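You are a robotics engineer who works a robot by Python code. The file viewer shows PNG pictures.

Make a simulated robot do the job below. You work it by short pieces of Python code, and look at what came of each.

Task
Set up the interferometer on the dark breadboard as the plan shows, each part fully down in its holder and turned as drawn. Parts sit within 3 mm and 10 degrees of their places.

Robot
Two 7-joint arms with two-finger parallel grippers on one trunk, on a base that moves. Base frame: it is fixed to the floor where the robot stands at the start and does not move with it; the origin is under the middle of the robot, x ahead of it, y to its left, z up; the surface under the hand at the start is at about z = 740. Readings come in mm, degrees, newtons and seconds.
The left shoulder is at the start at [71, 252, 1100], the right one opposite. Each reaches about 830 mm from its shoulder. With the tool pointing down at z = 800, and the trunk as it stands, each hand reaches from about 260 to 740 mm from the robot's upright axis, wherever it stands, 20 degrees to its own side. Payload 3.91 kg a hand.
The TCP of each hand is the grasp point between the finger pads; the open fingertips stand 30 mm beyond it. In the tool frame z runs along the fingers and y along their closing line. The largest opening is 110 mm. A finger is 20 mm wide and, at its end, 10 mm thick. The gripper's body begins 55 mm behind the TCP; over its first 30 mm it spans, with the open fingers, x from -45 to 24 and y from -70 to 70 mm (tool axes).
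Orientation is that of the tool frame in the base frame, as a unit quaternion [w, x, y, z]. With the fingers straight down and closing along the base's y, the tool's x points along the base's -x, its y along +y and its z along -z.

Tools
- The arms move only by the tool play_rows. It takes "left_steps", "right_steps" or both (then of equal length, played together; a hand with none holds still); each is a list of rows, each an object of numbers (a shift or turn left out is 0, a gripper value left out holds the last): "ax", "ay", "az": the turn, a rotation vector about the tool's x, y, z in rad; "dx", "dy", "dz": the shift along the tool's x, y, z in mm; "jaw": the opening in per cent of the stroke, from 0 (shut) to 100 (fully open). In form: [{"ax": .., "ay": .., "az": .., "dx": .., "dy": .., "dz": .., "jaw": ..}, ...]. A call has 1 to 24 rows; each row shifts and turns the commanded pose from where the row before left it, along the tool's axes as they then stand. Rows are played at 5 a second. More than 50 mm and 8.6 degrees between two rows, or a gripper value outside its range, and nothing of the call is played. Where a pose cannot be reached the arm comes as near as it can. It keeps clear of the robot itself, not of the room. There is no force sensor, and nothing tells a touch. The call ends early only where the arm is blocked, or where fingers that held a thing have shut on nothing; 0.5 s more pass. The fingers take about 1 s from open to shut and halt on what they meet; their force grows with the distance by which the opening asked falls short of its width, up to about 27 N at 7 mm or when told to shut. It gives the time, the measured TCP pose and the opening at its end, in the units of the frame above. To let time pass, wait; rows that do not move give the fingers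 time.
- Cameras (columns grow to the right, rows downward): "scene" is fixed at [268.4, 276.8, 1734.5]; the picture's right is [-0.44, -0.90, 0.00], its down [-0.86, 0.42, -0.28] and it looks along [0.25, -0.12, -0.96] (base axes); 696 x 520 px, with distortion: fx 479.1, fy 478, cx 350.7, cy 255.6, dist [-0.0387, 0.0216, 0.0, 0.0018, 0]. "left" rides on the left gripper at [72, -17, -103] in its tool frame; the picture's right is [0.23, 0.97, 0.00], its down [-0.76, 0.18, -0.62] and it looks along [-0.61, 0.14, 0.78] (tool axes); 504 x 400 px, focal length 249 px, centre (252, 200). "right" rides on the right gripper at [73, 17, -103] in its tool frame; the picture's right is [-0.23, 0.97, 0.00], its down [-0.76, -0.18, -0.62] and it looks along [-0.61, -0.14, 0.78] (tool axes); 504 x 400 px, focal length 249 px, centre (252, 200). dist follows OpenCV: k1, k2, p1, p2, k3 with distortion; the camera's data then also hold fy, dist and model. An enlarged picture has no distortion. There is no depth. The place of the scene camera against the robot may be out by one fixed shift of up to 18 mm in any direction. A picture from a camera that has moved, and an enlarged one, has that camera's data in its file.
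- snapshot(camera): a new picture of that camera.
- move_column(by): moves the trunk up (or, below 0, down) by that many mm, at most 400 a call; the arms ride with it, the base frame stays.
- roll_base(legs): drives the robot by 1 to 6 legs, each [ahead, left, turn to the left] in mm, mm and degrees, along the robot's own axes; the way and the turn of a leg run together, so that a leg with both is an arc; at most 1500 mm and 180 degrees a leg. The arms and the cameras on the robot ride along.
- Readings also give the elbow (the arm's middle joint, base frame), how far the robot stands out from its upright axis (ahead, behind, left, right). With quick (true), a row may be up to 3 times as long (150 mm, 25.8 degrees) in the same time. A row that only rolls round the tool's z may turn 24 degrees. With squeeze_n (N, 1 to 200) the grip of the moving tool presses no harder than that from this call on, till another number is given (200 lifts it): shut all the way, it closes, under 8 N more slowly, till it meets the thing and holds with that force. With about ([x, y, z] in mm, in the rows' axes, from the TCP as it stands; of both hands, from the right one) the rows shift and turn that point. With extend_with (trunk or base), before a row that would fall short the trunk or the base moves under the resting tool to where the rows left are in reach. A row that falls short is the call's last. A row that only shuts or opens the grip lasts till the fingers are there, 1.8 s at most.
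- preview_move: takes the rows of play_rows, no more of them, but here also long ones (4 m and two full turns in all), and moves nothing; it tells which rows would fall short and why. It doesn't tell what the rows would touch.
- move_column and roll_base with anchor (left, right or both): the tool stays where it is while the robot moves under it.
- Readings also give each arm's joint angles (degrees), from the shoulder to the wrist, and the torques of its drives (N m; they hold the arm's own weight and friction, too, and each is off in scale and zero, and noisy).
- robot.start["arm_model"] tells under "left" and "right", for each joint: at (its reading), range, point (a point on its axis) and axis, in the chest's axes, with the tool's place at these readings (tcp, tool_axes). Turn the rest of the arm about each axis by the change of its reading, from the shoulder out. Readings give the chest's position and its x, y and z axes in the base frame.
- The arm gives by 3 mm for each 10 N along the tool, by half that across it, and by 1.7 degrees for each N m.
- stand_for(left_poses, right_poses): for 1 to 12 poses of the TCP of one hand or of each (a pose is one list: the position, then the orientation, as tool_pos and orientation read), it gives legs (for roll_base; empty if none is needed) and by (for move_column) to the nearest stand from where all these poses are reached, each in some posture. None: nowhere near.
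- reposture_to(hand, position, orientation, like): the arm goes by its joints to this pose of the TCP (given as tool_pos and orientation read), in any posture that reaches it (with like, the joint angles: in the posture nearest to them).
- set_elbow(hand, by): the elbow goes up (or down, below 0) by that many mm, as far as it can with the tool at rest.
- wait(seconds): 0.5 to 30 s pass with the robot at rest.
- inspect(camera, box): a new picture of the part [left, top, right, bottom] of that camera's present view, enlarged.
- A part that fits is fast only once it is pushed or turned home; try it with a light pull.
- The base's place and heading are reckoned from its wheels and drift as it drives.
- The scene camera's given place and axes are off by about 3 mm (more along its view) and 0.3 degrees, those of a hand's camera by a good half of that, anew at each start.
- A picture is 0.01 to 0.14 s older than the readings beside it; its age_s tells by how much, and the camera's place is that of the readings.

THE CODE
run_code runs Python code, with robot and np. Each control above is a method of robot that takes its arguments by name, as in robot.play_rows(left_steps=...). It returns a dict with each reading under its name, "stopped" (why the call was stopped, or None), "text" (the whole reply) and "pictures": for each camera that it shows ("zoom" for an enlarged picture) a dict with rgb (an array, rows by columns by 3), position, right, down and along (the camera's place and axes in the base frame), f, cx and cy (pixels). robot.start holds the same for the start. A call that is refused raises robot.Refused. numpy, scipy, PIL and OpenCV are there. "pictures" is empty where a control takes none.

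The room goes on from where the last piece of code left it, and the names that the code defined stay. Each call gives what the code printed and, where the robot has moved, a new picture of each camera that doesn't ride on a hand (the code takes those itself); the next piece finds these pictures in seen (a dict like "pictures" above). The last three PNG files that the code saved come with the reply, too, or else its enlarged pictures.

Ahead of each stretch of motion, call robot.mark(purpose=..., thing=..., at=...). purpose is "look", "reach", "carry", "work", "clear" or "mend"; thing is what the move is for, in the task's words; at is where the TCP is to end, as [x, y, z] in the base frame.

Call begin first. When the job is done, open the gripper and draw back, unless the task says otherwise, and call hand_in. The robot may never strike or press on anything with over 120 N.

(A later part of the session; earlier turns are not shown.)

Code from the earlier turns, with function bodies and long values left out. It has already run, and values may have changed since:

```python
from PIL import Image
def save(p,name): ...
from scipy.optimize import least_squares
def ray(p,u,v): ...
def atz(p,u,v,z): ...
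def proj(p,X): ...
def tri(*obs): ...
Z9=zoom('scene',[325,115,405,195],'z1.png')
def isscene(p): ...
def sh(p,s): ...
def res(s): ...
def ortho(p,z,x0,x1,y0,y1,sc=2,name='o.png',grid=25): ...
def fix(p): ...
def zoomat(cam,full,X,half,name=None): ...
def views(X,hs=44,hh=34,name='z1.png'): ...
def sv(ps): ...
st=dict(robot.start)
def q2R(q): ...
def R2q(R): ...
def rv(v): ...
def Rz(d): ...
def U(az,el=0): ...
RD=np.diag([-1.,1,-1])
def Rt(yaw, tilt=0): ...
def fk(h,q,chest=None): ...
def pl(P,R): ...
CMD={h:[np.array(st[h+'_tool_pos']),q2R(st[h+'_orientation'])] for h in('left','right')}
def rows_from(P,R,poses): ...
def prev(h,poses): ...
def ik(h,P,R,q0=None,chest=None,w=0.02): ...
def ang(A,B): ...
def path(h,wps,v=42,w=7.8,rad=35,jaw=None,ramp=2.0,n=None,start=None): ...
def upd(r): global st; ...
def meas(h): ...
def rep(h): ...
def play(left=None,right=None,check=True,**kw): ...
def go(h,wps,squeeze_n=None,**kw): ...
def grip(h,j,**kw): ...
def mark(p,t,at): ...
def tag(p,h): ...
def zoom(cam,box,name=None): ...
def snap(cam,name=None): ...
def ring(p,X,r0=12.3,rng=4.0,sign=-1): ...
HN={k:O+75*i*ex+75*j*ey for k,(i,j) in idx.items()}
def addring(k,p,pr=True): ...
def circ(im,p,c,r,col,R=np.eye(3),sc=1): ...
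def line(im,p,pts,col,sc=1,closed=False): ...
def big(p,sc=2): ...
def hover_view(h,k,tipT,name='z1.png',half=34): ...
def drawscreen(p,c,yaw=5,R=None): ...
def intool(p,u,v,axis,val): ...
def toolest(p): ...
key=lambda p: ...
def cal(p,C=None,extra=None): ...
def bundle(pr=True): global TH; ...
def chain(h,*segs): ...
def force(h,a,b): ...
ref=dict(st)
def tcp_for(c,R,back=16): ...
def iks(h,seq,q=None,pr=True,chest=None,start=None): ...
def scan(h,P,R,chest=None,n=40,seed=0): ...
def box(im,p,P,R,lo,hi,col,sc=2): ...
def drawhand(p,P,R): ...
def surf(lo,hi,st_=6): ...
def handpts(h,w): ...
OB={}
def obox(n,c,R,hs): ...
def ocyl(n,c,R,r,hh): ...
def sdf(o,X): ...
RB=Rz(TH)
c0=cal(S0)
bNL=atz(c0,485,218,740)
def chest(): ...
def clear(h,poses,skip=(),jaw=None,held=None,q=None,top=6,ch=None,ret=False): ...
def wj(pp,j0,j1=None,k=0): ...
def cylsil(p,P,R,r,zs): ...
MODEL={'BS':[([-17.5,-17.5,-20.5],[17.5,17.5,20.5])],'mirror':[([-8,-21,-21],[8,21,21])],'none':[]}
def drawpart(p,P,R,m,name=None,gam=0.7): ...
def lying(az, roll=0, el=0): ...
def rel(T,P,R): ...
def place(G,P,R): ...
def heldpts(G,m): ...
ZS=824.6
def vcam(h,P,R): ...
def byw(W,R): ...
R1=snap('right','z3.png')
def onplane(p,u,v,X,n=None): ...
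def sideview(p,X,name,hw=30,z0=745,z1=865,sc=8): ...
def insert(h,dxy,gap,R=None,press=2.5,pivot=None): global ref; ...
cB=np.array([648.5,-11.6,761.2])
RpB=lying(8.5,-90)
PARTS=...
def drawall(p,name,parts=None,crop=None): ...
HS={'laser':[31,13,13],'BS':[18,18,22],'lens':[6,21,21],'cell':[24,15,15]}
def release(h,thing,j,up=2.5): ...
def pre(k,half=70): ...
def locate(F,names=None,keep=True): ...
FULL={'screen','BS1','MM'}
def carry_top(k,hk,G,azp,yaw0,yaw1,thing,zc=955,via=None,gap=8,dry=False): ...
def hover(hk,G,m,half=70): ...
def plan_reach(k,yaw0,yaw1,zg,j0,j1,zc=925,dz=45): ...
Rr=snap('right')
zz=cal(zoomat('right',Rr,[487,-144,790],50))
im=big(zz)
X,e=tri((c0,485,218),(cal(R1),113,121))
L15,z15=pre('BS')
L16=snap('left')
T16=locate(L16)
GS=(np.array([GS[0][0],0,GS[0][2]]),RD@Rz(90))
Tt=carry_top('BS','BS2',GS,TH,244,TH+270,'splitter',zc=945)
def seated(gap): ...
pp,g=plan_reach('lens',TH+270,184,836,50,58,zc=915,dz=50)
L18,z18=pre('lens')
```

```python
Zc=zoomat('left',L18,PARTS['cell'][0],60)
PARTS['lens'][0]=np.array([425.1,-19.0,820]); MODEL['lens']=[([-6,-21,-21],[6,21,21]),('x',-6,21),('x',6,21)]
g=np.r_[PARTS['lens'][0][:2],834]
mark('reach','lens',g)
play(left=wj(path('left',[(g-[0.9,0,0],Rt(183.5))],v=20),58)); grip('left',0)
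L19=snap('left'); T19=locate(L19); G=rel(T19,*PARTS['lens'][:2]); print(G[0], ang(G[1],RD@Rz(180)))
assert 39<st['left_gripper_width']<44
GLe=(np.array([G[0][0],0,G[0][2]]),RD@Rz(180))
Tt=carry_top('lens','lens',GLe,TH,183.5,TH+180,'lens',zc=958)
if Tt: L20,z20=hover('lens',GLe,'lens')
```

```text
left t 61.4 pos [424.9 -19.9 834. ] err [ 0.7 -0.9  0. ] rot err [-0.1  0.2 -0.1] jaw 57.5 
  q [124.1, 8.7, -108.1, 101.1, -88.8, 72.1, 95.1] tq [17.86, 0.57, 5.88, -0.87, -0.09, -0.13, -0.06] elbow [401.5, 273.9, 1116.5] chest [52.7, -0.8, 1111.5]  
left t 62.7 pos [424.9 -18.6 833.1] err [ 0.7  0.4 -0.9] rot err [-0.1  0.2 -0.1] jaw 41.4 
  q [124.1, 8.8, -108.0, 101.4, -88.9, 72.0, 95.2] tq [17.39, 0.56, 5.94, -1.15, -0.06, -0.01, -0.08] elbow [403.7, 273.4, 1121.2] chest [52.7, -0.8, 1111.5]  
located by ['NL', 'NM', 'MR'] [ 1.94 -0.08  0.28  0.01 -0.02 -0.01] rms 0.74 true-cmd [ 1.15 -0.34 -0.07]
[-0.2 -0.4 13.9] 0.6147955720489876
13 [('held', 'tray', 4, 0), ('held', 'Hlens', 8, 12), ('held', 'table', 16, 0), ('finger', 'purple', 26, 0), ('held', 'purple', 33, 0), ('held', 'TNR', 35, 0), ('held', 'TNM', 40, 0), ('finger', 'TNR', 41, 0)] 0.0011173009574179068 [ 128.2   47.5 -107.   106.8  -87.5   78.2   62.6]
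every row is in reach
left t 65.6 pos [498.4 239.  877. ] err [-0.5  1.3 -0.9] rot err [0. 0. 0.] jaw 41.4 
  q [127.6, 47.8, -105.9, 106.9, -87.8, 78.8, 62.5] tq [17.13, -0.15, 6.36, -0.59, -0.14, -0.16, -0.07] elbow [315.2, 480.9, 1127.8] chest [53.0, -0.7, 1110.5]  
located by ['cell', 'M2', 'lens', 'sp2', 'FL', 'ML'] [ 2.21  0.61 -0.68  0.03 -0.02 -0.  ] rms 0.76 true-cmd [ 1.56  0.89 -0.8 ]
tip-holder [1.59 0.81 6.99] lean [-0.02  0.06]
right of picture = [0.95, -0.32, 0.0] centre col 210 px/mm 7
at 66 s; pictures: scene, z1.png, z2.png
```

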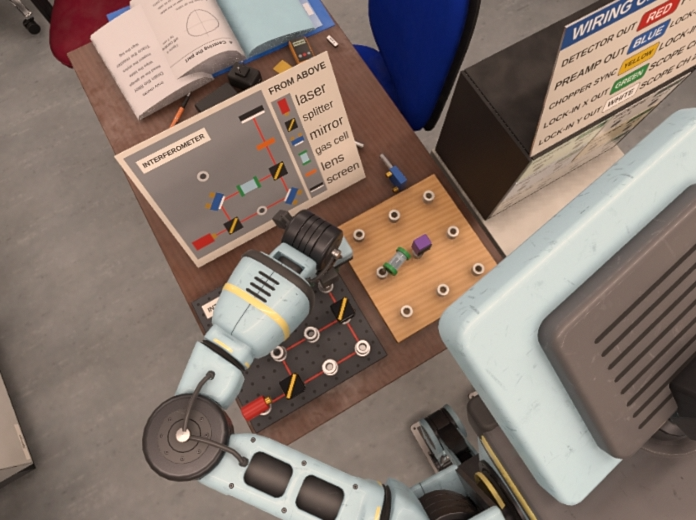

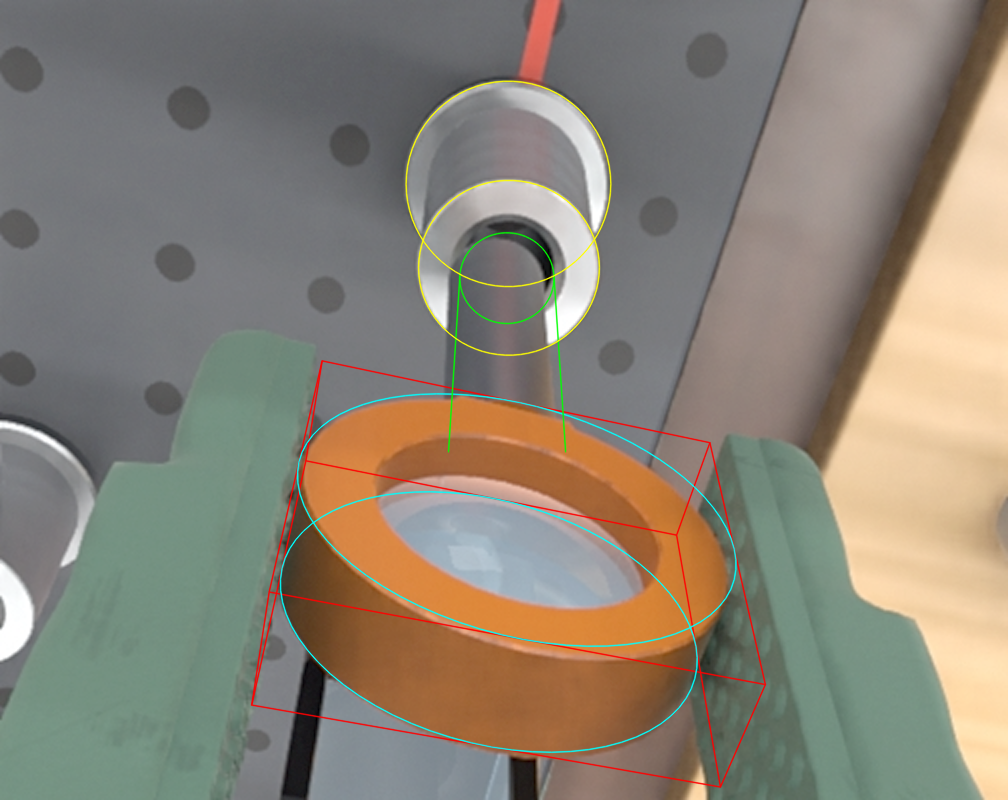

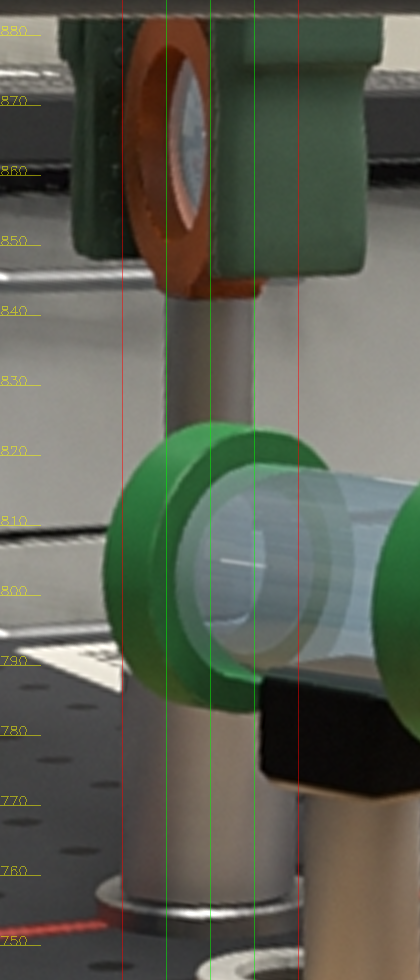

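```python
mark('carry','lens',Tt[0]); insert('left',[-1.0,-1.8],7); seated(7)
obox('lensP',np.r_[HN['lens'][:2],ZS],RB,HS['lens']); FULL.add('lens'); PARTS.pop('lens')
ocyl('lensP',np.r_[HN['lens'][:2],ZS],RB[:,[1,2,0]],21,6)
P0,R0_=CMD['left']
for t in(40,43,45):
    R=Rt(188.5,-t); g=tcp_for(cB+RpB@[-3,0,0],R,19); G=rel((g,R),cB,RpB); print(t)
    q=clear('left',[(g+[0,0,60],R),(g,R)],jaw=38,skip=('mirB',))
    Tm=place(G,np.r_[HN['M2'][:2],ZS],Rz(TH+225))
    clear('left',[((g+Tm[0])/2+[0,0,150],Rt(165,0)),(Tm[0]+[0,0,50],Tm[1]),(Tm[0]-[0,0,3],Tm[1])],jaw=36,q=q)
```

```text
left t 67.5 pos [498.4 236.5 839.2] err [0.5 0.6 2.2] rot err [0.  0.  0.1] jaw 41.4 
  q [124.0, 46.7, -108.2, 105.9, -91.3, 74.6, 63.4] tq [15.09, -1.84, 4.68, -0.01, 0.27, -0.48, -0.03] elbow [319.8, 475.5, 1109.0] chest [52.7, -0.7, 1111.4]  
force [0.9 2.6 5.3] sank 37.8 expected 38.4
40
clear: [('finger', 'table', 6, 1), ('finger', 'mirBp', 11, 1), ('finger', 'tray', 16, 1), ('body', 'TFR', 18, 1), ('body', 'TFM', 18, 1), ('finger', 'TFR', 30, 1)] ikerr 0.0 q [ 112.1    0.9 -112.7   71.1 -134.    65.7   99. ]
clear: [('cam', 'screen', 9, 2), ('finger', 'HM2', 19, 2), ('finger', 'BS1', 29, 2), ('body', 'BS2', 37, 2), ('cam', 'lensP', 39, 2), ('finger', 'Hsp2', 43, 2)] ikerr 0.0 q [ 124.7   42.2 -123.3   91.8  -81.   109.7    6.5]
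43
clear: [('finger', 'table', 6, 1), ('finger', 'mirBp', 11, 1), ('body', 'TFR', 13, 1), ('body', 'TFM', 14, 1), ('finger', 'tray', 15, 1), ('finger', 'TFR', 28, 1)] ikerr 0.0 q [ 111.4    0.9 -113.1   72.3 -138.4   66.9  101.8]
clear: [('cam', 'screen', 11, 2), ('finger', 'HM2', 19, 2), ('finger', 'BS1', 29, 2), ('cam', 'lensP', 39, 2), ('body', 'BS2', 40, 2), ('finger', 'Hsp2', 44, 2)] ikerr 0.0 q [ 123.5   44.8 -119.7   93.8  -83.2  109.6    7. ]
45
clear: [('finger', 'table', 6, 1), ('body', 'TFR', 11, 1), ('finger', 'mirBp', 11, 1), ('body', 'TFM', 11, 1), ('finger', 'tray', 15, 1), ('finger', 'TFR', 26, 1)] ikerr 0.0 q [ 110.9    0.9 -113.3   73.  -141.2   67.8  103.5]
clear: [('cam', 'screen', 12, 2), ('finger', 'HM2', 19, 2), ('finger', 'BS1', 29, 2), ('cam', 'lensP', 39, 2), ('body', 'BS2', 43, 2), ('finger', 'Hsp2', 44, 2)] ikerr 0.0 q [ 122.5   46.5 -117.2   95.1  -84.6  109.5    7.3]
at 68 s; pictures: scene
```

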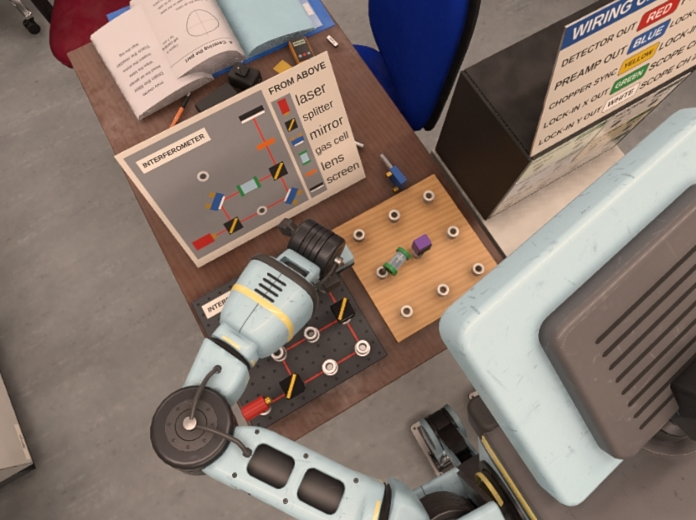

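```python
RBg=Rt(188.5,-44); gB=tcp_for(cB+RpB@[-3,0,0],RBg,19)
pp=wj(path('left',[(P0+[0,0,80],R0_,30),([590,60,915],Rt(187,-28),80),(gB+[3,-12,80],RBg)],start=[P0+[0,0,2.5],R0_]),56,52,5)
clear('left',pp+[(gB,RBg,52)],top=10); t=prev('left',pp+[(gB,RBg)])['text']; print(len(pp),t); assert 'every' in t
release('left','lens',56)
mark('reach','mirror',gB); play(left=pp)
L21=snap('left','z3.png'); locate(L21)
B21=cal(zoomat('left',L21,cB+[20,0,0],55)); drawpart(B21,cB,RpB,'mirror','z1.png')
C2=cal(zoomat('left',L21,[800,55,750],45)); Image.fromarray(big(C2)).save('z2.png')
```

```text
clear: [('finger', 'mirB', 4, 11), ('finger', 'lensP', 5, 0), ('finger', 'table', 6, 11), ('body', 'TFR', 12, 11), ('body', 'TFM', 13, 11), ('finger', 'tray', 15, 11), ('finger', 'mirBp', 17, 11), ('finger', 'TFM', 27, 11), ('finger', 'TFR', 27, 11), ('wrist', 'purple', 29, 11)] ikerr 0.0 q [ 113.4   -0.1 -116.7   72.7 -137.3   65.6  104.8]
11 every row is in reach
left t 68.2 pos [497.2 235.3 840.2] err [-0.7 -0.6  0.7] rot err [ 0.1 -0.1 -0.1] jaw 55.2 
  q [124.1, 46.6, -108.2, 106.1, -91.4, 74.8, 63.7] tq [17.2, 0.17, 5.96, -0.71, 0.04, -0.09, -0.13] elbow [320.5, 474.1, 1108.9] chest [52.7, -0.9, 1111.3]  
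left t 70.9 pos [637.5 -22.1 857.3] err [-0.5  0.5  2.4] rot err [-0.1  0.1 -0. ] jaw 52.5 
  q [121.8, 0.4, -112.9, 77.1, -129.5, 69.9, 101.1] tq [20.09, 1.0, 5.2, -1.77, -0.74, -0.04, -0.07] elbow [406.8, 226.1, 1099.7] chest [53.1, -0.7, 1113.0]  
located by [] [0. 0. 0. 0. 0. 0.] rms 0.0 true-cmd [-0.97 -1.02  1.98]
at 71 s; pictures: scene, z3.png, z1.png, z2.png
```

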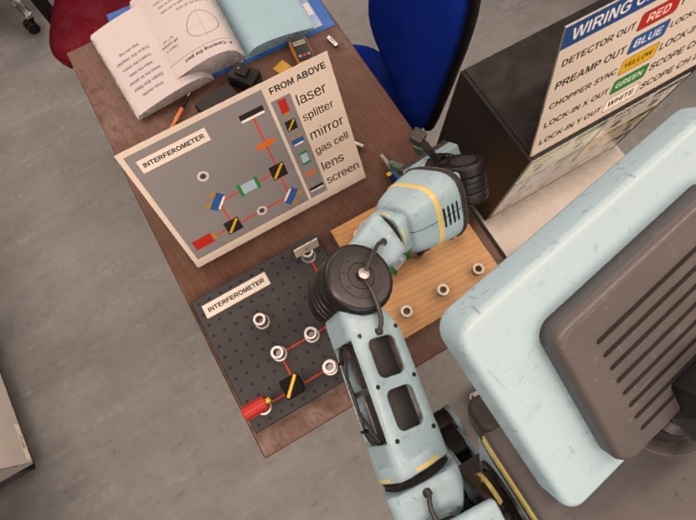

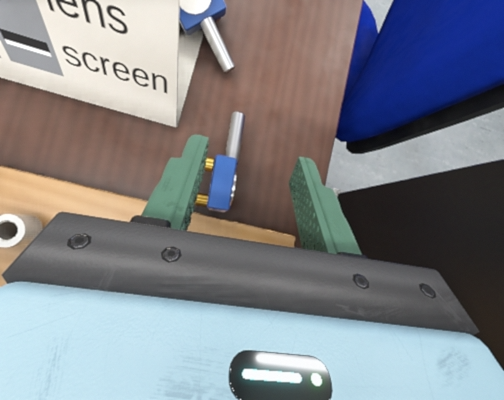

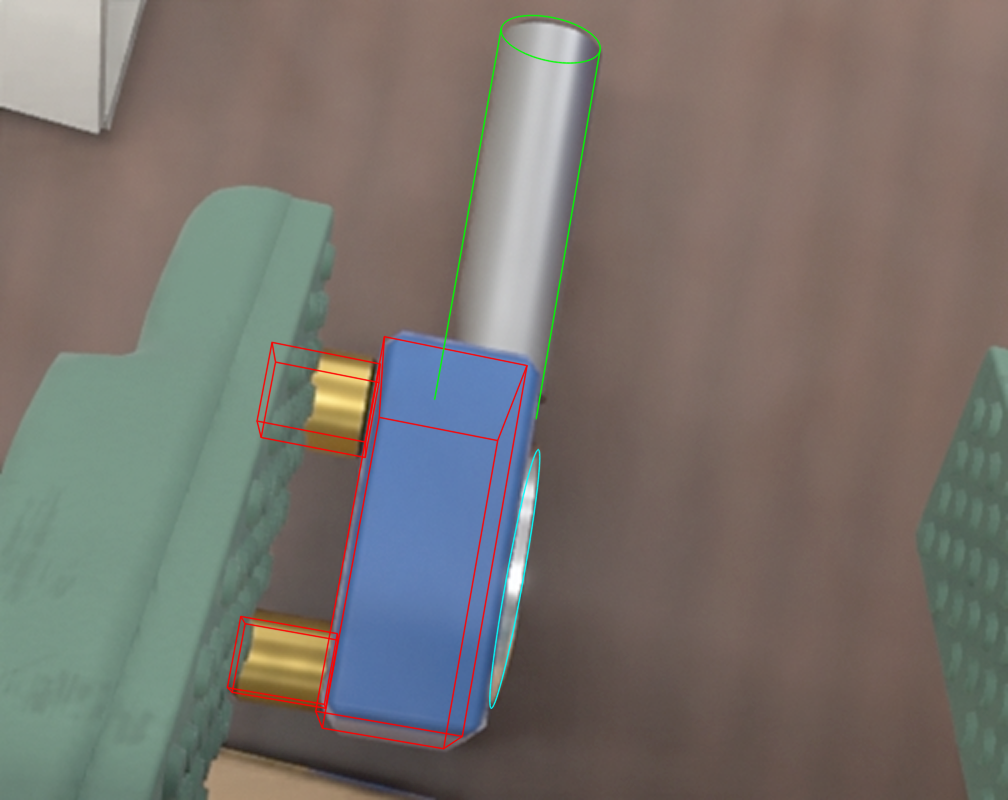

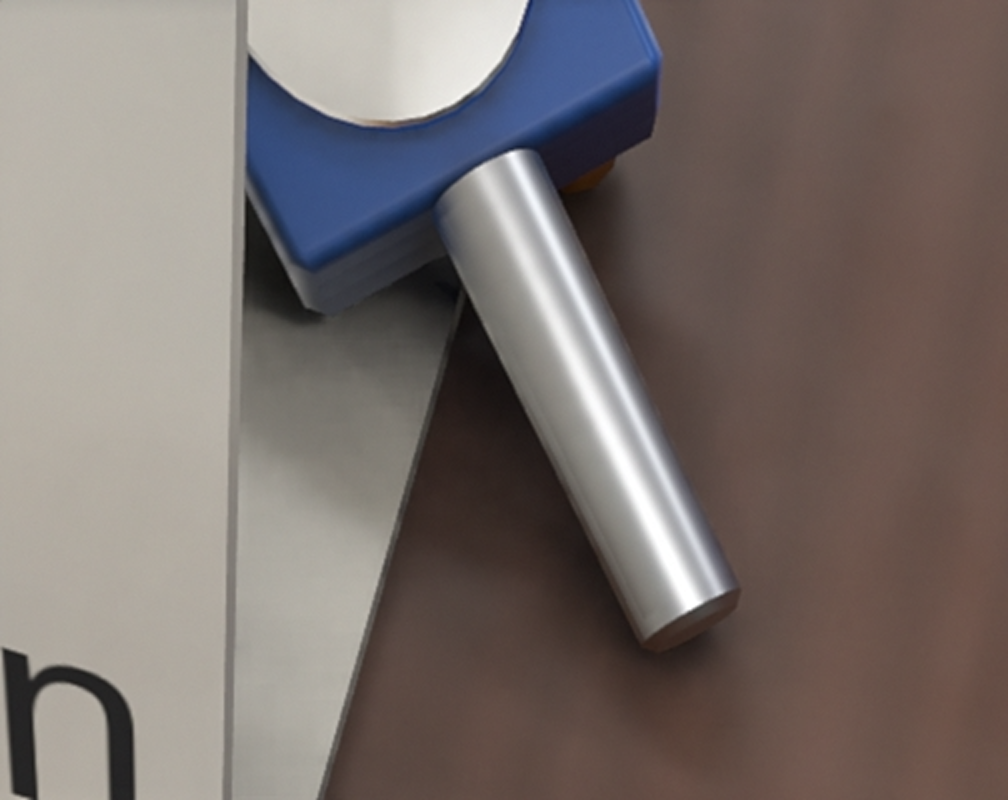

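```python
MODEL['mirror'][0]=([-13,-21,-21],[4,21,21]); cB=cB+[0.3,0,0]
gB=tcp_for(cB+RpB@[-3,0,0],RBg,19)+[0.8,0.8,-1]
mark('reach','mirror',gB)
pp=wj(path('left',[(gB+[-3,0,40],RBg,20),(gB,RBg)],v=20),54); clear('left',pp)
play(left=pp)
L22=snap('left','z3.png'); B22=cal(zoomat('left',L22,cB+[20,0,0],75)); drawpart(B22,cB,RpB,'mirror','z1.png'); print(rel(B22['tool'],cB,RpB)[0])
```

```text
clear: [('finger', 'mirB', 5, 3), ('finger', 'table', 5, 6), ('body', 'TFR', 11, 6), ('body', 'TFM', 11, 6), ('finger', 'tray', 15, 6), ('finger', 'mirBp', 18, 6)] ikerr 0.0 q [ 113.6   -0.4 -117.8   72.3 -136.7   64.8  105.4]
left t 72.6 pos [635.6 -10.2 772.5] err [-0.5 -0.4 -1.4] rot err [-0.2  0.1 -0. ] jaw 52.5 
  q [113.0, -0.1, -116.6, 72.2, -137.3, 65.2, 104.7] tq [19.85, -0.91, 4.25, -1.59, -0.75, 0.03, -0.07] elbow [399.2, 222.1, 1049.8] chest [53.1, -0.8, 1113.0]  
[ 1.6  2.8 17.5]
at 73 s; pictures: scene, z3.png, z1.png
```

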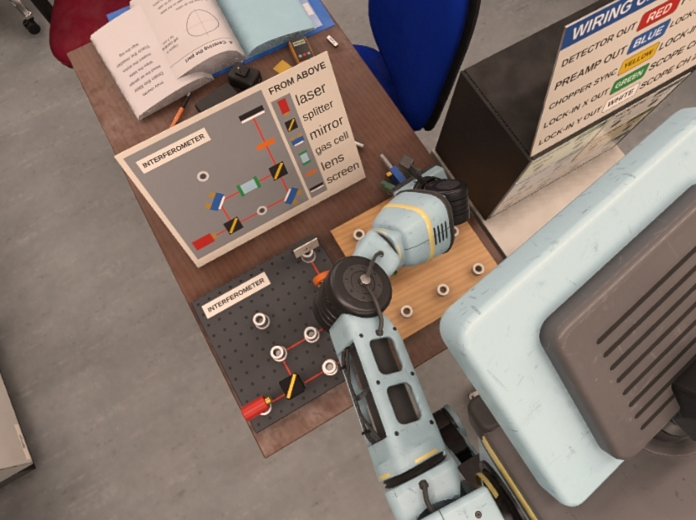

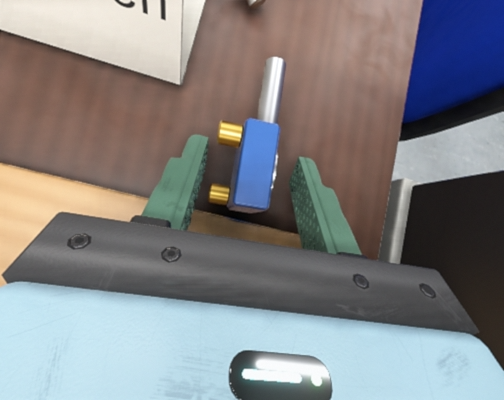

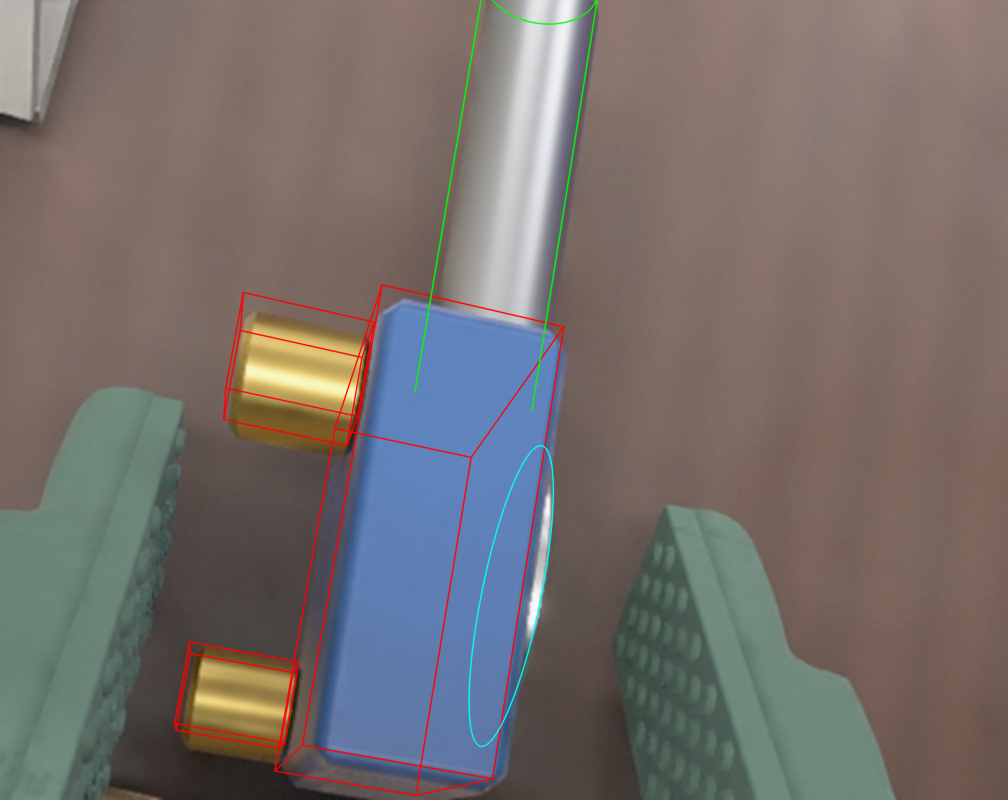

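```python
C3=cal(zoomat('left',L22,[760,20,748],34))
grip('left',0)
L23=snap('left'); B23=cal(zoomat('left',L23,cB+[28,4,0],88))
GB=rel(B22['tool'],cB+[-1,0,0],RpB); GB=(np.array([GB[0][0],3.0,GB[0][2]]),RBg.T@RpB)
T=B23['tool']; drawpart(B23,T[0]+T[1]@GB[0],T[1]@GB[1],'mirror','z1.png')
Tm=place(GB,np.r_[HN['M2'][:2],ZS],Rz(TH+225)); P0,R0_=CMD['left']
up=[(P0+[0.5,0,4],R0_,0)]
pp=up+wj(path('left',[(P0+[0,0,140],Rt(186,-36),60),([530,190,960],Rt(165,5),100),(Tm[0]+[0,0,90],Tm[1],35),(Tm[0]+[0,0,39.4],Tm[1])],start=[up[-1][0],R0_],v=40,w=8),0)
OB.pop('mirB');OB.pop('mirBp')
clear('left',pp,jaw=21,held=heldpts(GB,'mirror'),top=12); print(len(pp),prev('left',pp+[Tm])['text'])
```

```text
left t 73.4 pos [635.6 -10.2 772.2] err [-0.5 -0.4 -1.7] rot err [-0.2  0.1 -0. ] jaw 19.6 
  q [113.0, -0.1, -116.6, 72.2, -137.4, 65.2, 104.7] tq [19.99, -0.07, 4.29, -1.23, -0.58, 0.04, -0.07] elbow [399.2, 222.1, 1049.8] chest [53.1, -0.8, 1113.0]  
clear: [('held', 'table', 5, 0), ('held', 'HM2', 8, 19), ('held', 'tray', 9, 0), ('finger', 'table', 9, 0), ('body', 'TFR', 15, 0), ('body', 'TFM', 15, 0), ('finger', 'tray', 19, 0), ('held', 'lensP', 23, 13), ('finger', 'TFR', 30, 0), ('wrist', 'purple', 31, 0), ('held', 'screen', 33, 11), ('body', 'tray', 34, 0)] ikerr 0.0 q [ 130.4   46.5 -121.9   97.5  -79.6  111.1    7.1]
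20 every row is in reach
at 73 s; pictures: scene, z1.png
```

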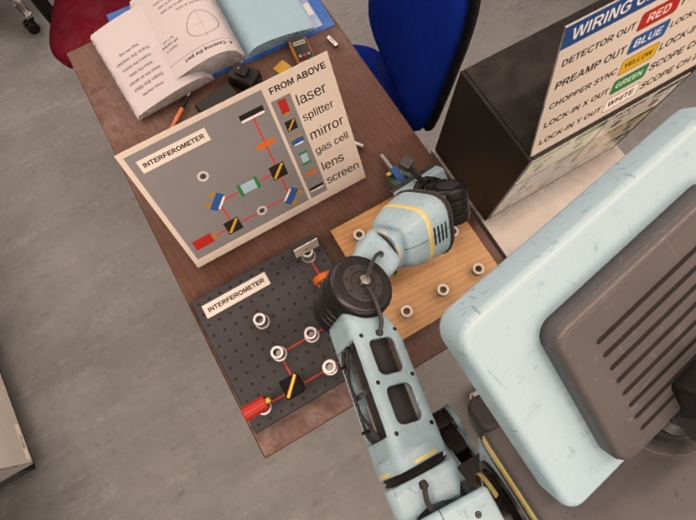

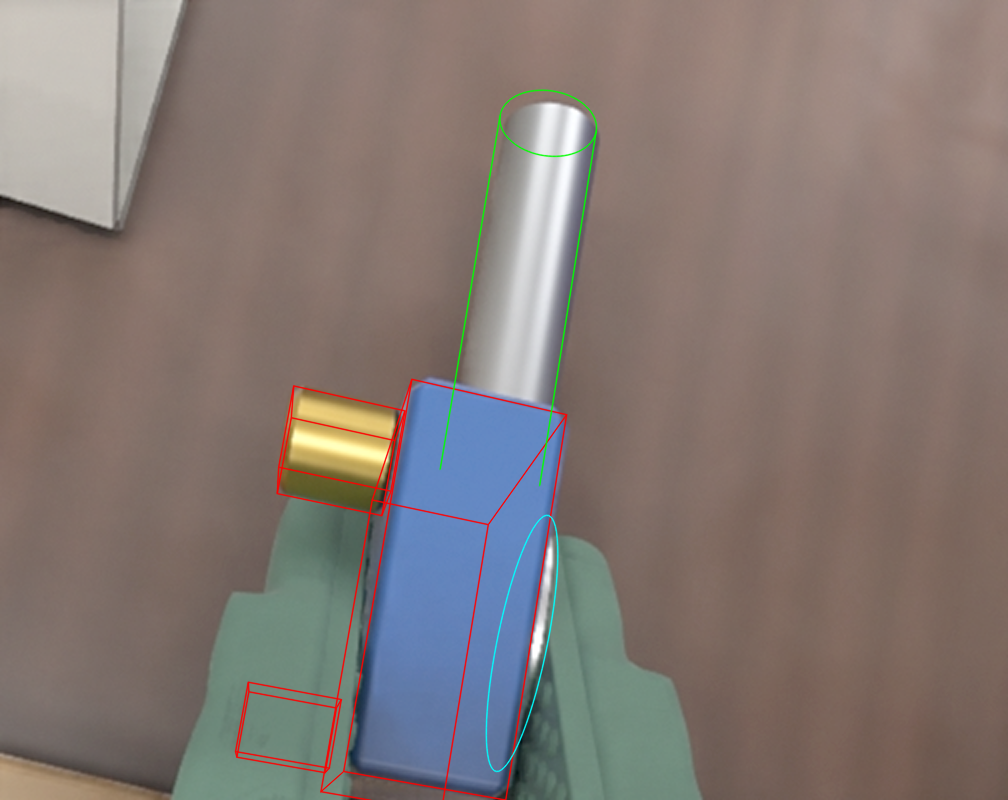

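```python
mark('carry','mirror',Tm[0]); play(left=pp)
L24,z24=hover('M2',GB,'mirror',80)
sideview(z24,HN['M2'],'z3.png',z1=885,sc=7);
```

```text
left t 77.9 pos [422.8 375.7 876.2] err [-0.1 -0.6 -0.1] rot err [-0.2  0.1 -0.1] jaw 19.6 
  q [135.1, 44.4, -128.4, 97.8, -76.4, 107.3, 6.2] tq [17.62, -1.09, 4.67, -2.12, 0.0, 0.76, -0.1] elbow [321.4, 466.8, 1153.5] chest [53.3, -0.3, 1111.6]  
located by [] [0. 0. 0. 0. 0. 0.] rms 0.0 true-cmd [-0.85 -0.32  0.5 ]
tip-holder [-0.99 -0.65  8.29] lean [0.11 0.26]
right of picture = [0.99, -0.15, 0.0] centre col 210 px/mm 7
right of picture = [0.54, 0.84, 0.0] centre col 210 px/mm 7
at 78 s; pictures: scene, z1.png, z2.png, z3.png
```

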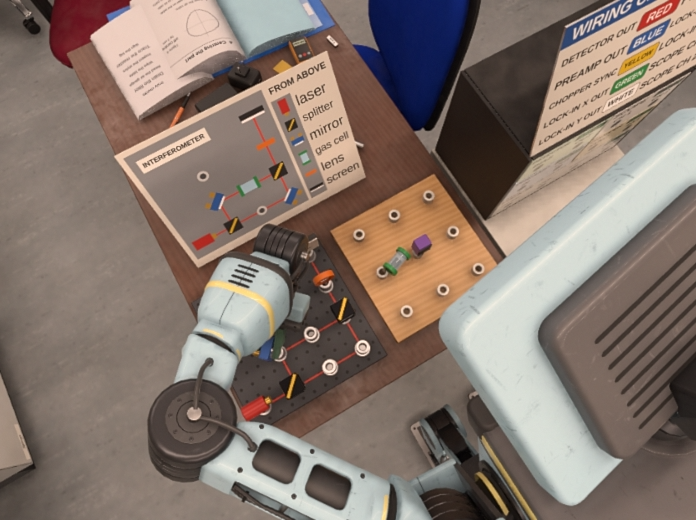

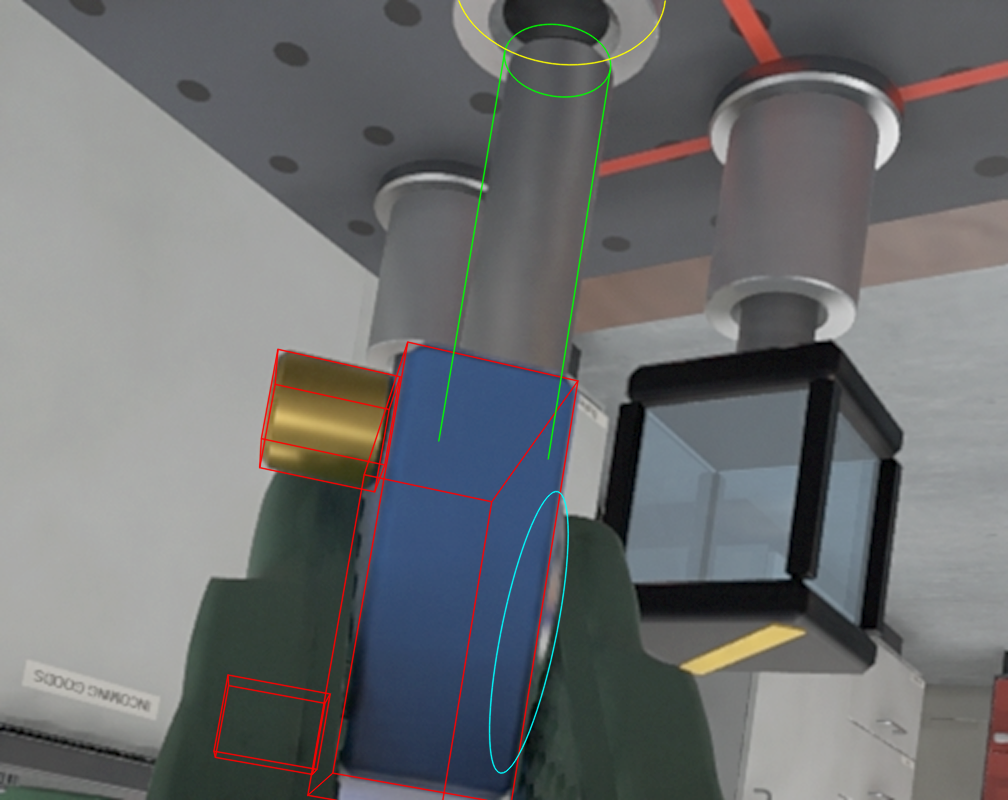

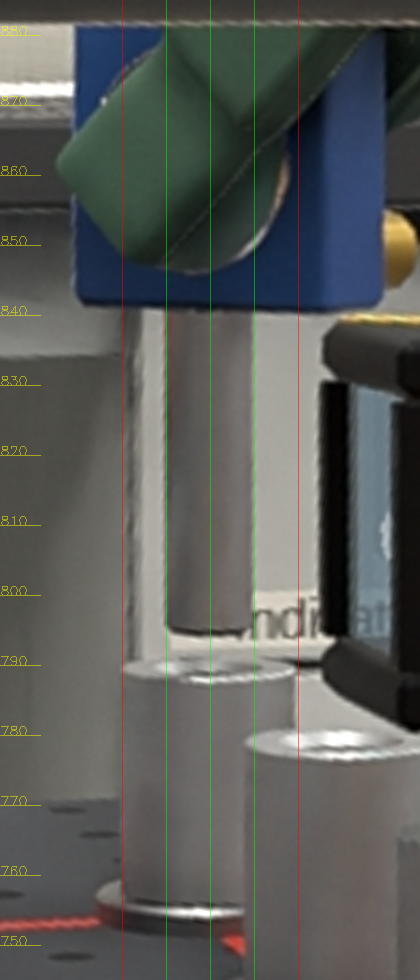

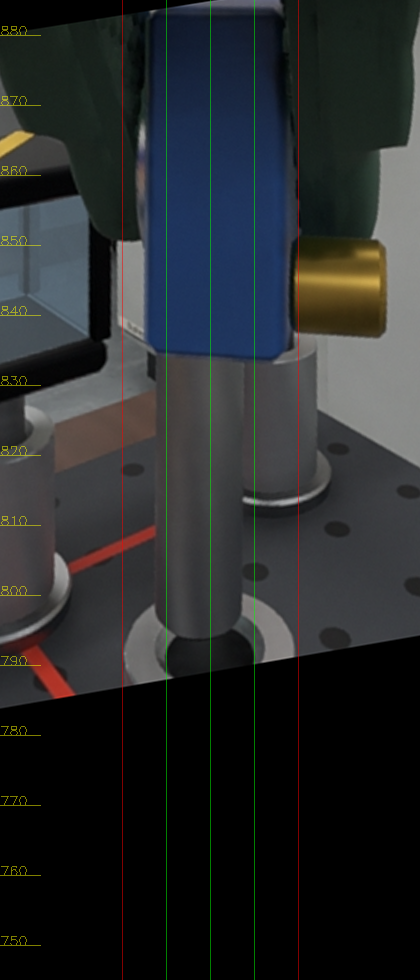

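```python
mark('carry','mirror',Tm[0]); insert('left',[0.15,1.6],6.5)
Rr=snap('right'); sideview(cal(zoomat('right',Rr,HN['M2']+[0,0,25],34)),HN['M2'],'z2.png',z1=885,sc=7)
obox('M2',np.r_[HN['M2'][:2],ZS]+Rz(TH+225)@[-9,0,0],Rz(TH+225),[16,21,21]); FULL.add('M2')
drawall(cal(Zc),'z1.png')
pts=[(C2,[0,0,-68],(346.5,308)),(C2,[3.5,20.5,-20.5],(155.5,135)),(C2,[3.5,-20.5,-20.5],(330,30)),(C2,[-12.5,20.5,-20.5],(159,157)),(C2,[-12.5,-20.5,-20.5],(326,67)),(cal(Z9),[0,0,-68],(333,198))]
def fitpts(pts,P,R,lines=()):
    def f(x):
        Rn=rv(x[3:])@R; out=[]
        for p,m,uv in pts:
            o,d=ray(p,*uv); v=P+x[:3]+Rn@np.array(m,float)-o; out+=list(v-d*(v@d))
        for p,uv in lines:
            o,d=ray(p,*uv); n=np.cross(d,Rn[:,2]); out.append((P+x[:3]-o)@n/np.linalg.norm(n))
        return np.array(out)
    s=least_squares(f,np.zeros(6)); print('res',s.fun); return P+s.x[:3],rv(s.x[3:])@R
R_=lying(222,0,-15); print(R_)
if R_[1,1]<0: pts=[(p,[m[0],-m[1],m[2]],uv) for p,m,uv in pts]
cC,RpC=fitpts(pts,np.array([812,66,765.]),R_,[(cal(Z9),(287,180))])
with np.printoptions(precision=3): print(cC,RpC,cC-68*RpC[:,2])
drawpart(C2,cC,RpC,'mirror','z3.png');
```

```text
left t 80.1 pos [422.7 378.4 839.2] err [-0.4  0.5  3.3] rot err [-0.1  0.4 -0.2] jaw 19.6 
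  q [130.2, 43.1, -128.8, 94.9, -78.7, 104.1, 5.7] tq [15.11, -1.26, 3.57, -2.01, -0.62, -0.64, 0.02] elbow [328.1, 463.9, 1129.9] chest [52.8, -0.8, 1111.7]  
force [-2.6 -0.7  9.2] sank 37.0 expected 37.9
right of picture = [0.99, -0.15, 0.0] centre col 210 px/mm 7
[[-0.2  0.7  0.7]
 [-0.2 -0.7  0.6]
 [ 1.   0.   0.3]]
res [-0.5 -0.7 -0.4  0.5  0.7  0.6 -0.6  0.6 -0.4  0.4 -0.7  0.  -0.   0.2  0.   0.2 -0.1  0.1  0.1]
[805.424  70.374 763.377] [[-0.342  0.708  0.618]
 [-0.076 -0.676  0.733]
 [ 0.937  0.203  0.285]] [763.395  20.557 743.992]
at 80 s; pictures: scene, z2.png, z1.png, z3.png
```

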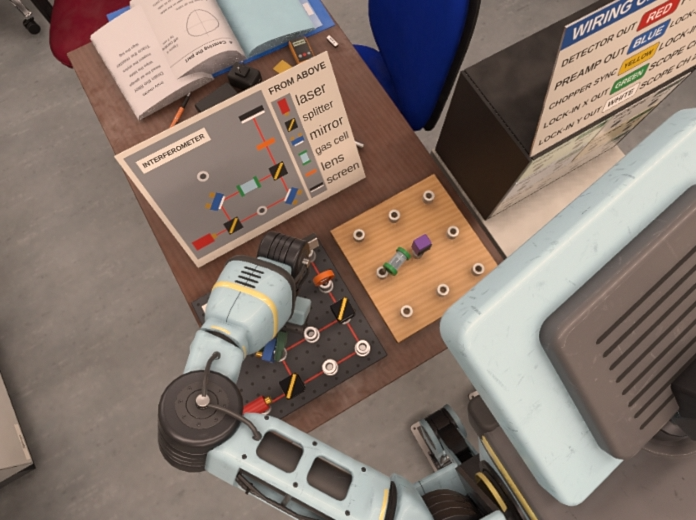

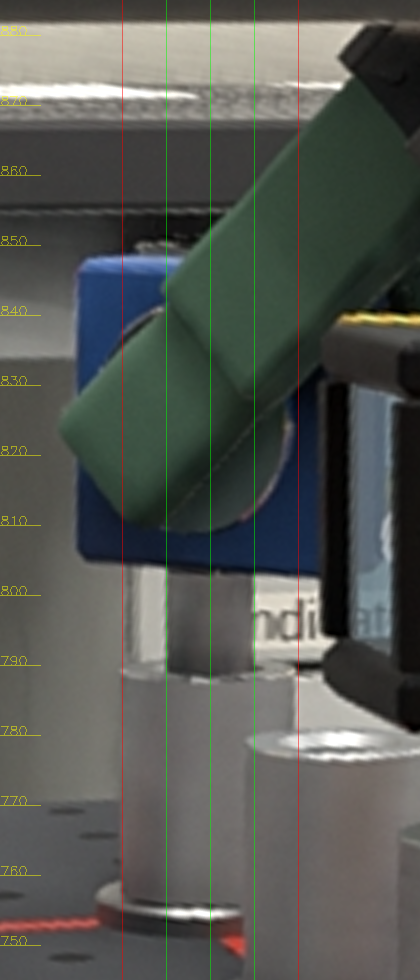

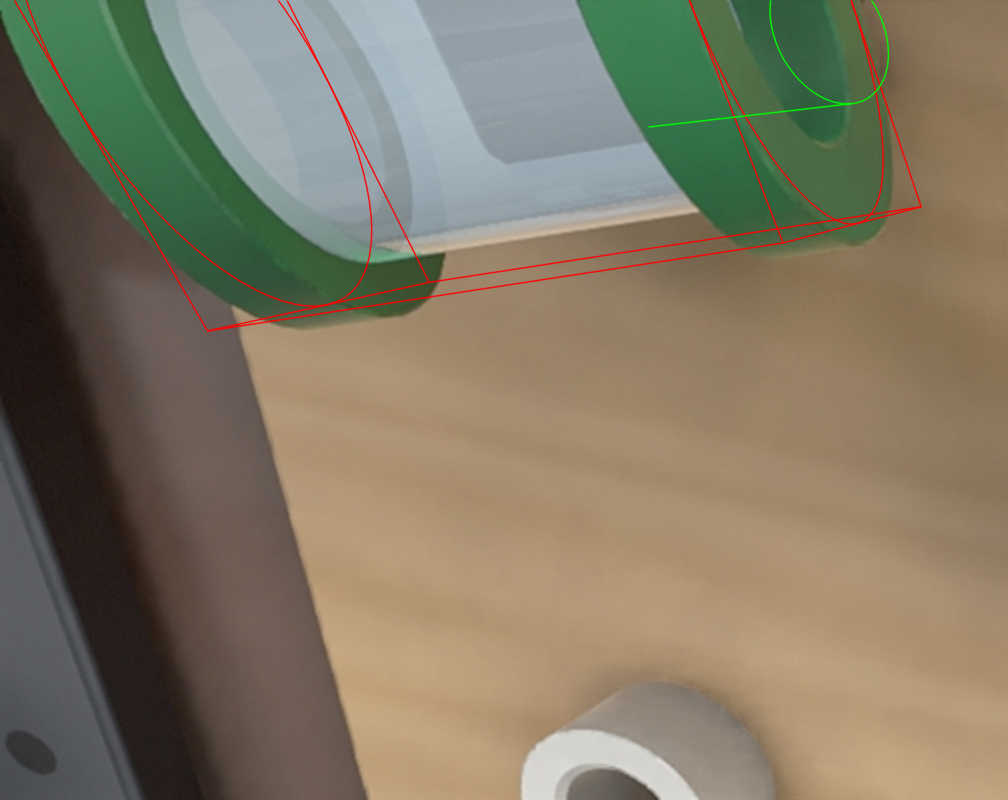

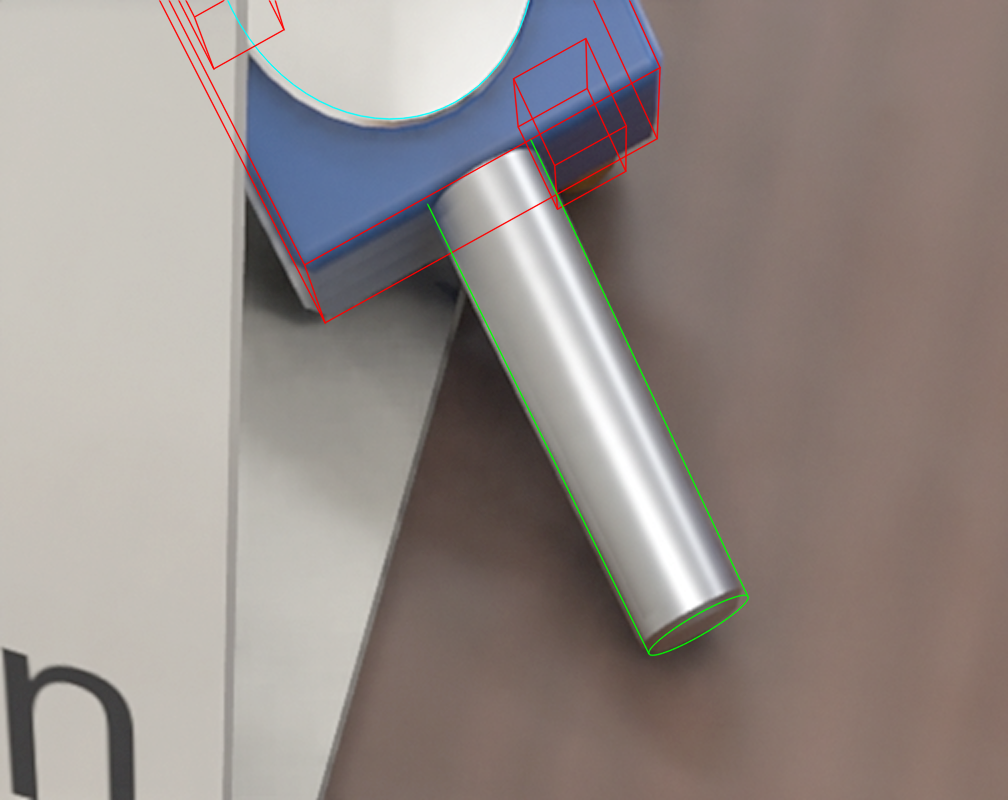

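```python
MODEL['cell']=[([-24,-16,-16],[24,16,16]),('x',-24,16),('x',24,16)]; PARTS['cell'][0]=np.array([467.6,92.6,820])
P0,R0_=CMD['left']; g=np.r_[PARTS['cell'][0][:2],835]
pp=wj(path('left',[(P0+[4,-4,75],R0_,30),(g+[0,0,90],Rt(114),35),(g+[0,0,48],Rt(114))],start=[P0+[0,0,3],R0_]),54,46,5)
clear('left',pp+[(g,Rt(114),46)],top=10); t=prev('left',pp+[(g,Rt(114))])['text']; print(len(pp),t); assert 'every' in t
release('left','mirror',54,3)
mark('reach','gas cell',g); play(left=pp)
L25=snap('left'); locate(L25); L25,z25=pre('cell')
```

```text
clear: [('finger', 'M2', 6, 0), ('finger', 'cell', 8, 12), ('cam', 'screen', 20, 0), ('finger', 'BS1', 21, 0), ('finger', 'purple', 23, 12), ('finger', 'TML', 34, 12), ('finger', 'HM2', 34, 0), ('finger', 'BS2', 40, 5), ('cam', 'lensP', 42, 0), ('finger', 'lensP', 45, 6)] ikerr 0.0 q [ 126.2   25.8 -111.4  105.7  -89.2   70.6   12.6]
12 every row is in reach
left t 81.0 pos [422.9 378.9 839. ] err [-0.2  1.   0.1] rot err [-0.4 -0.1 -0.1] jaw 54.2 
  q [130.4, 43.4, -128.7, 95.4, -79.0, 103.8, 5.9] tq [17.73, -0.75, 4.23, -1.08, 0.06, 0.58, -0.06] elbow [327.4, 462.7, 1129.9] chest [53.3, -0.4, 1111.6]  
left t 83.8 pos [467.7  91.9 883.8] err [ 0.1 -0.7  0.8] rot err [ 0.2 -0.1  0.3] jaw 45.8 
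  q [130.7, 26.8, -108.0, 107.2, -84.4, 74.9, 12.4] tq [18.02, 0.79, 5.6, -0.59, -0.1, -0.21, -0.04] elbow [378.5, 373.5, 1151.6] chest [53.2, -0.3, 1111.9]  
located by ['NM', 'FL', 'ML'] [ 1.44 -0.61 -0.24 -0.03 -0.04 -0.  ] rms 0.62 true-cmd [ 0.6 -1.2  0.1]
at 84 s; pictures: scene, z3.png, z1.png
```

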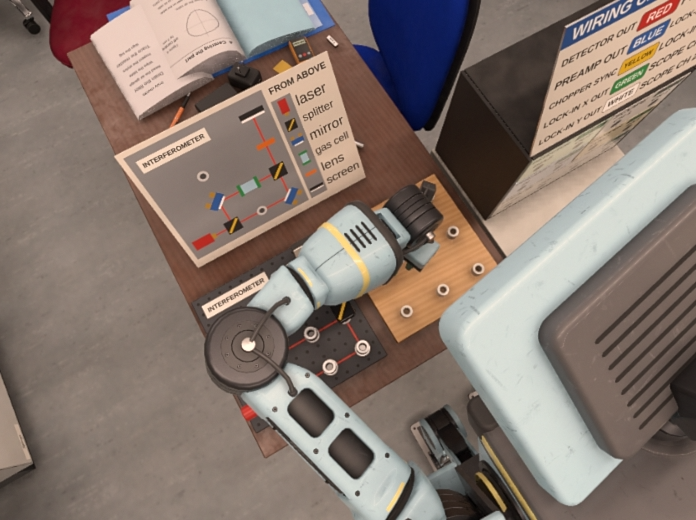

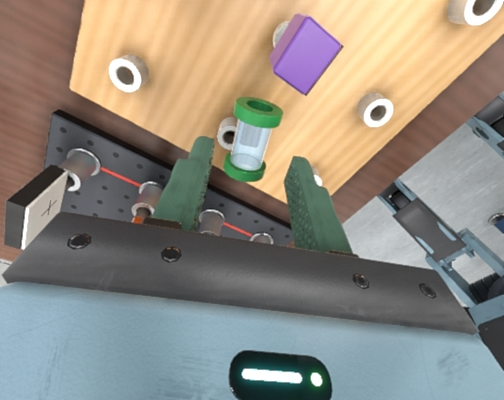

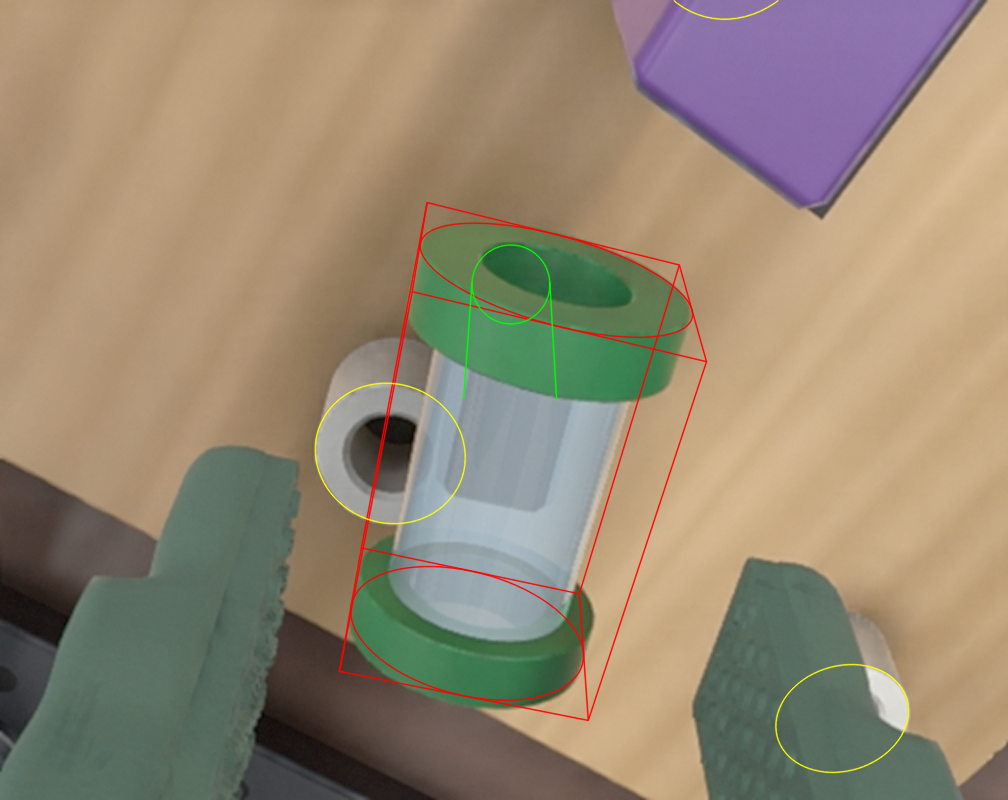

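```python
PARTS['cell'][0]=PARTS['cell'][0]+0.4*U(114); MODEL['cell']=[([-24.5,-16,-16],[24.5,16,16]),('x',-24.5,16),('x',24.5,16)]
g=np.r_[PARTS['cell'][0][:2],835]
mark('reach','gas cell',g)
play(left=wj(path('left',[(g+[-0.6,0.7,0],Rt(114))],v=20),46)); grip('left',0)
L26=snap('left'); T26=locate(L26); G=rel(T26,*PARTS['cell'][:2]); print(G[0], ang(G[1],RD))
assert 22<st['left_gripper_width']<34
GC=(np.array([G[0][0],0,G[0][2]]),RD.copy())
Tt=carry_top('cell','cell',GC,TH+90,114,TH+90,'gas cell',zc=958)
if Tt: L27,z27=hover('cell',GC,'cell')
```

```text
left t 85.3 pos [466.7  94.7 833.9] err [-0.1  1.  -1.1] rot err [ 0.1 -0.1  0.3] jaw 45.8 
  q [126.4, 25.8, -111.7, 106.1, -89.3, 70.4, 13.3] tq [17.7, 0.62, 5.36, -0.78, -0.06, -0.07, -0.06] elbow [380.9, 371.2, 1129.3] chest [52.8, -0.2, 1110.7]  
left t 86.0 pos [466.8  94.7 833.9] err [-0.   1.  -1.1] rot err [ 0.2 -0.1  0.3] jaw 22.7 
  q [126.4, 25.8, -111.7, 106.1, -89.3, 70.4, 13.3] tq [18.24, 0.37, 5.5, -0.93, -0.04, -0.12, -0.06] elbow [380.9, 371.2, 1129.3] chest [52.9, -0.2, 1110.7]  
located by ['NL', 'NM', 'FL'] [ 1.66 -0.81 -0.04 -0.01 -0.04  0.01] rms 0.7 true-cmd [ 0.59 -0.84 -0.67]
[-0.1 -0.  14.3] 0.3403866649785436
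12 [('held', 'tray', 5, 0), ('held', 'TML', 7, 0), ('held', 'Hcell', 8, 11), ('held', 'purple', 14, 0), ('held', 'table', 17, 0), ('finger', 'purple', 24, 0), ('held', 'BS2', 29, 7), ('held', 'M2', 31, 11)] 0.0017773113280515607 [ 133.3   65.8 -112.1  124.1  -90.8   78.9  -28.2]
every row is in reach
left t 88.9 pos [419.1 306.6 878.8] err [1.  0.  0.5] rot err [ 0.1 -0.1  0.2] jaw 22.7 
  q [133.5, 65.7, -112.9, 124.1, -91.0, 78.5, -28.0] tq [13.25, -1.58, 5.89, -0.35, -0.05, -0.13, -0.02] elbow [230.3, 542.5, 1129.7] chest [53.4, 0.1, 1112.5]  
located by ['M1', 'sp1', 'sp2'] [ 0.76 -0.76 -1.02 -0.03 -0.01 -0.01] rms 0.58 true-cmd [ 0.39 -0.12 -0.86]
tip-holder [ 0.43 -0.06  6.93] lean [-0.03 -0.04]
right of picture = [0.98, -0.18, 0.0] centre col 210 px/mm 7
at 89 s; pictures: scene, z1.png, z2.png
```

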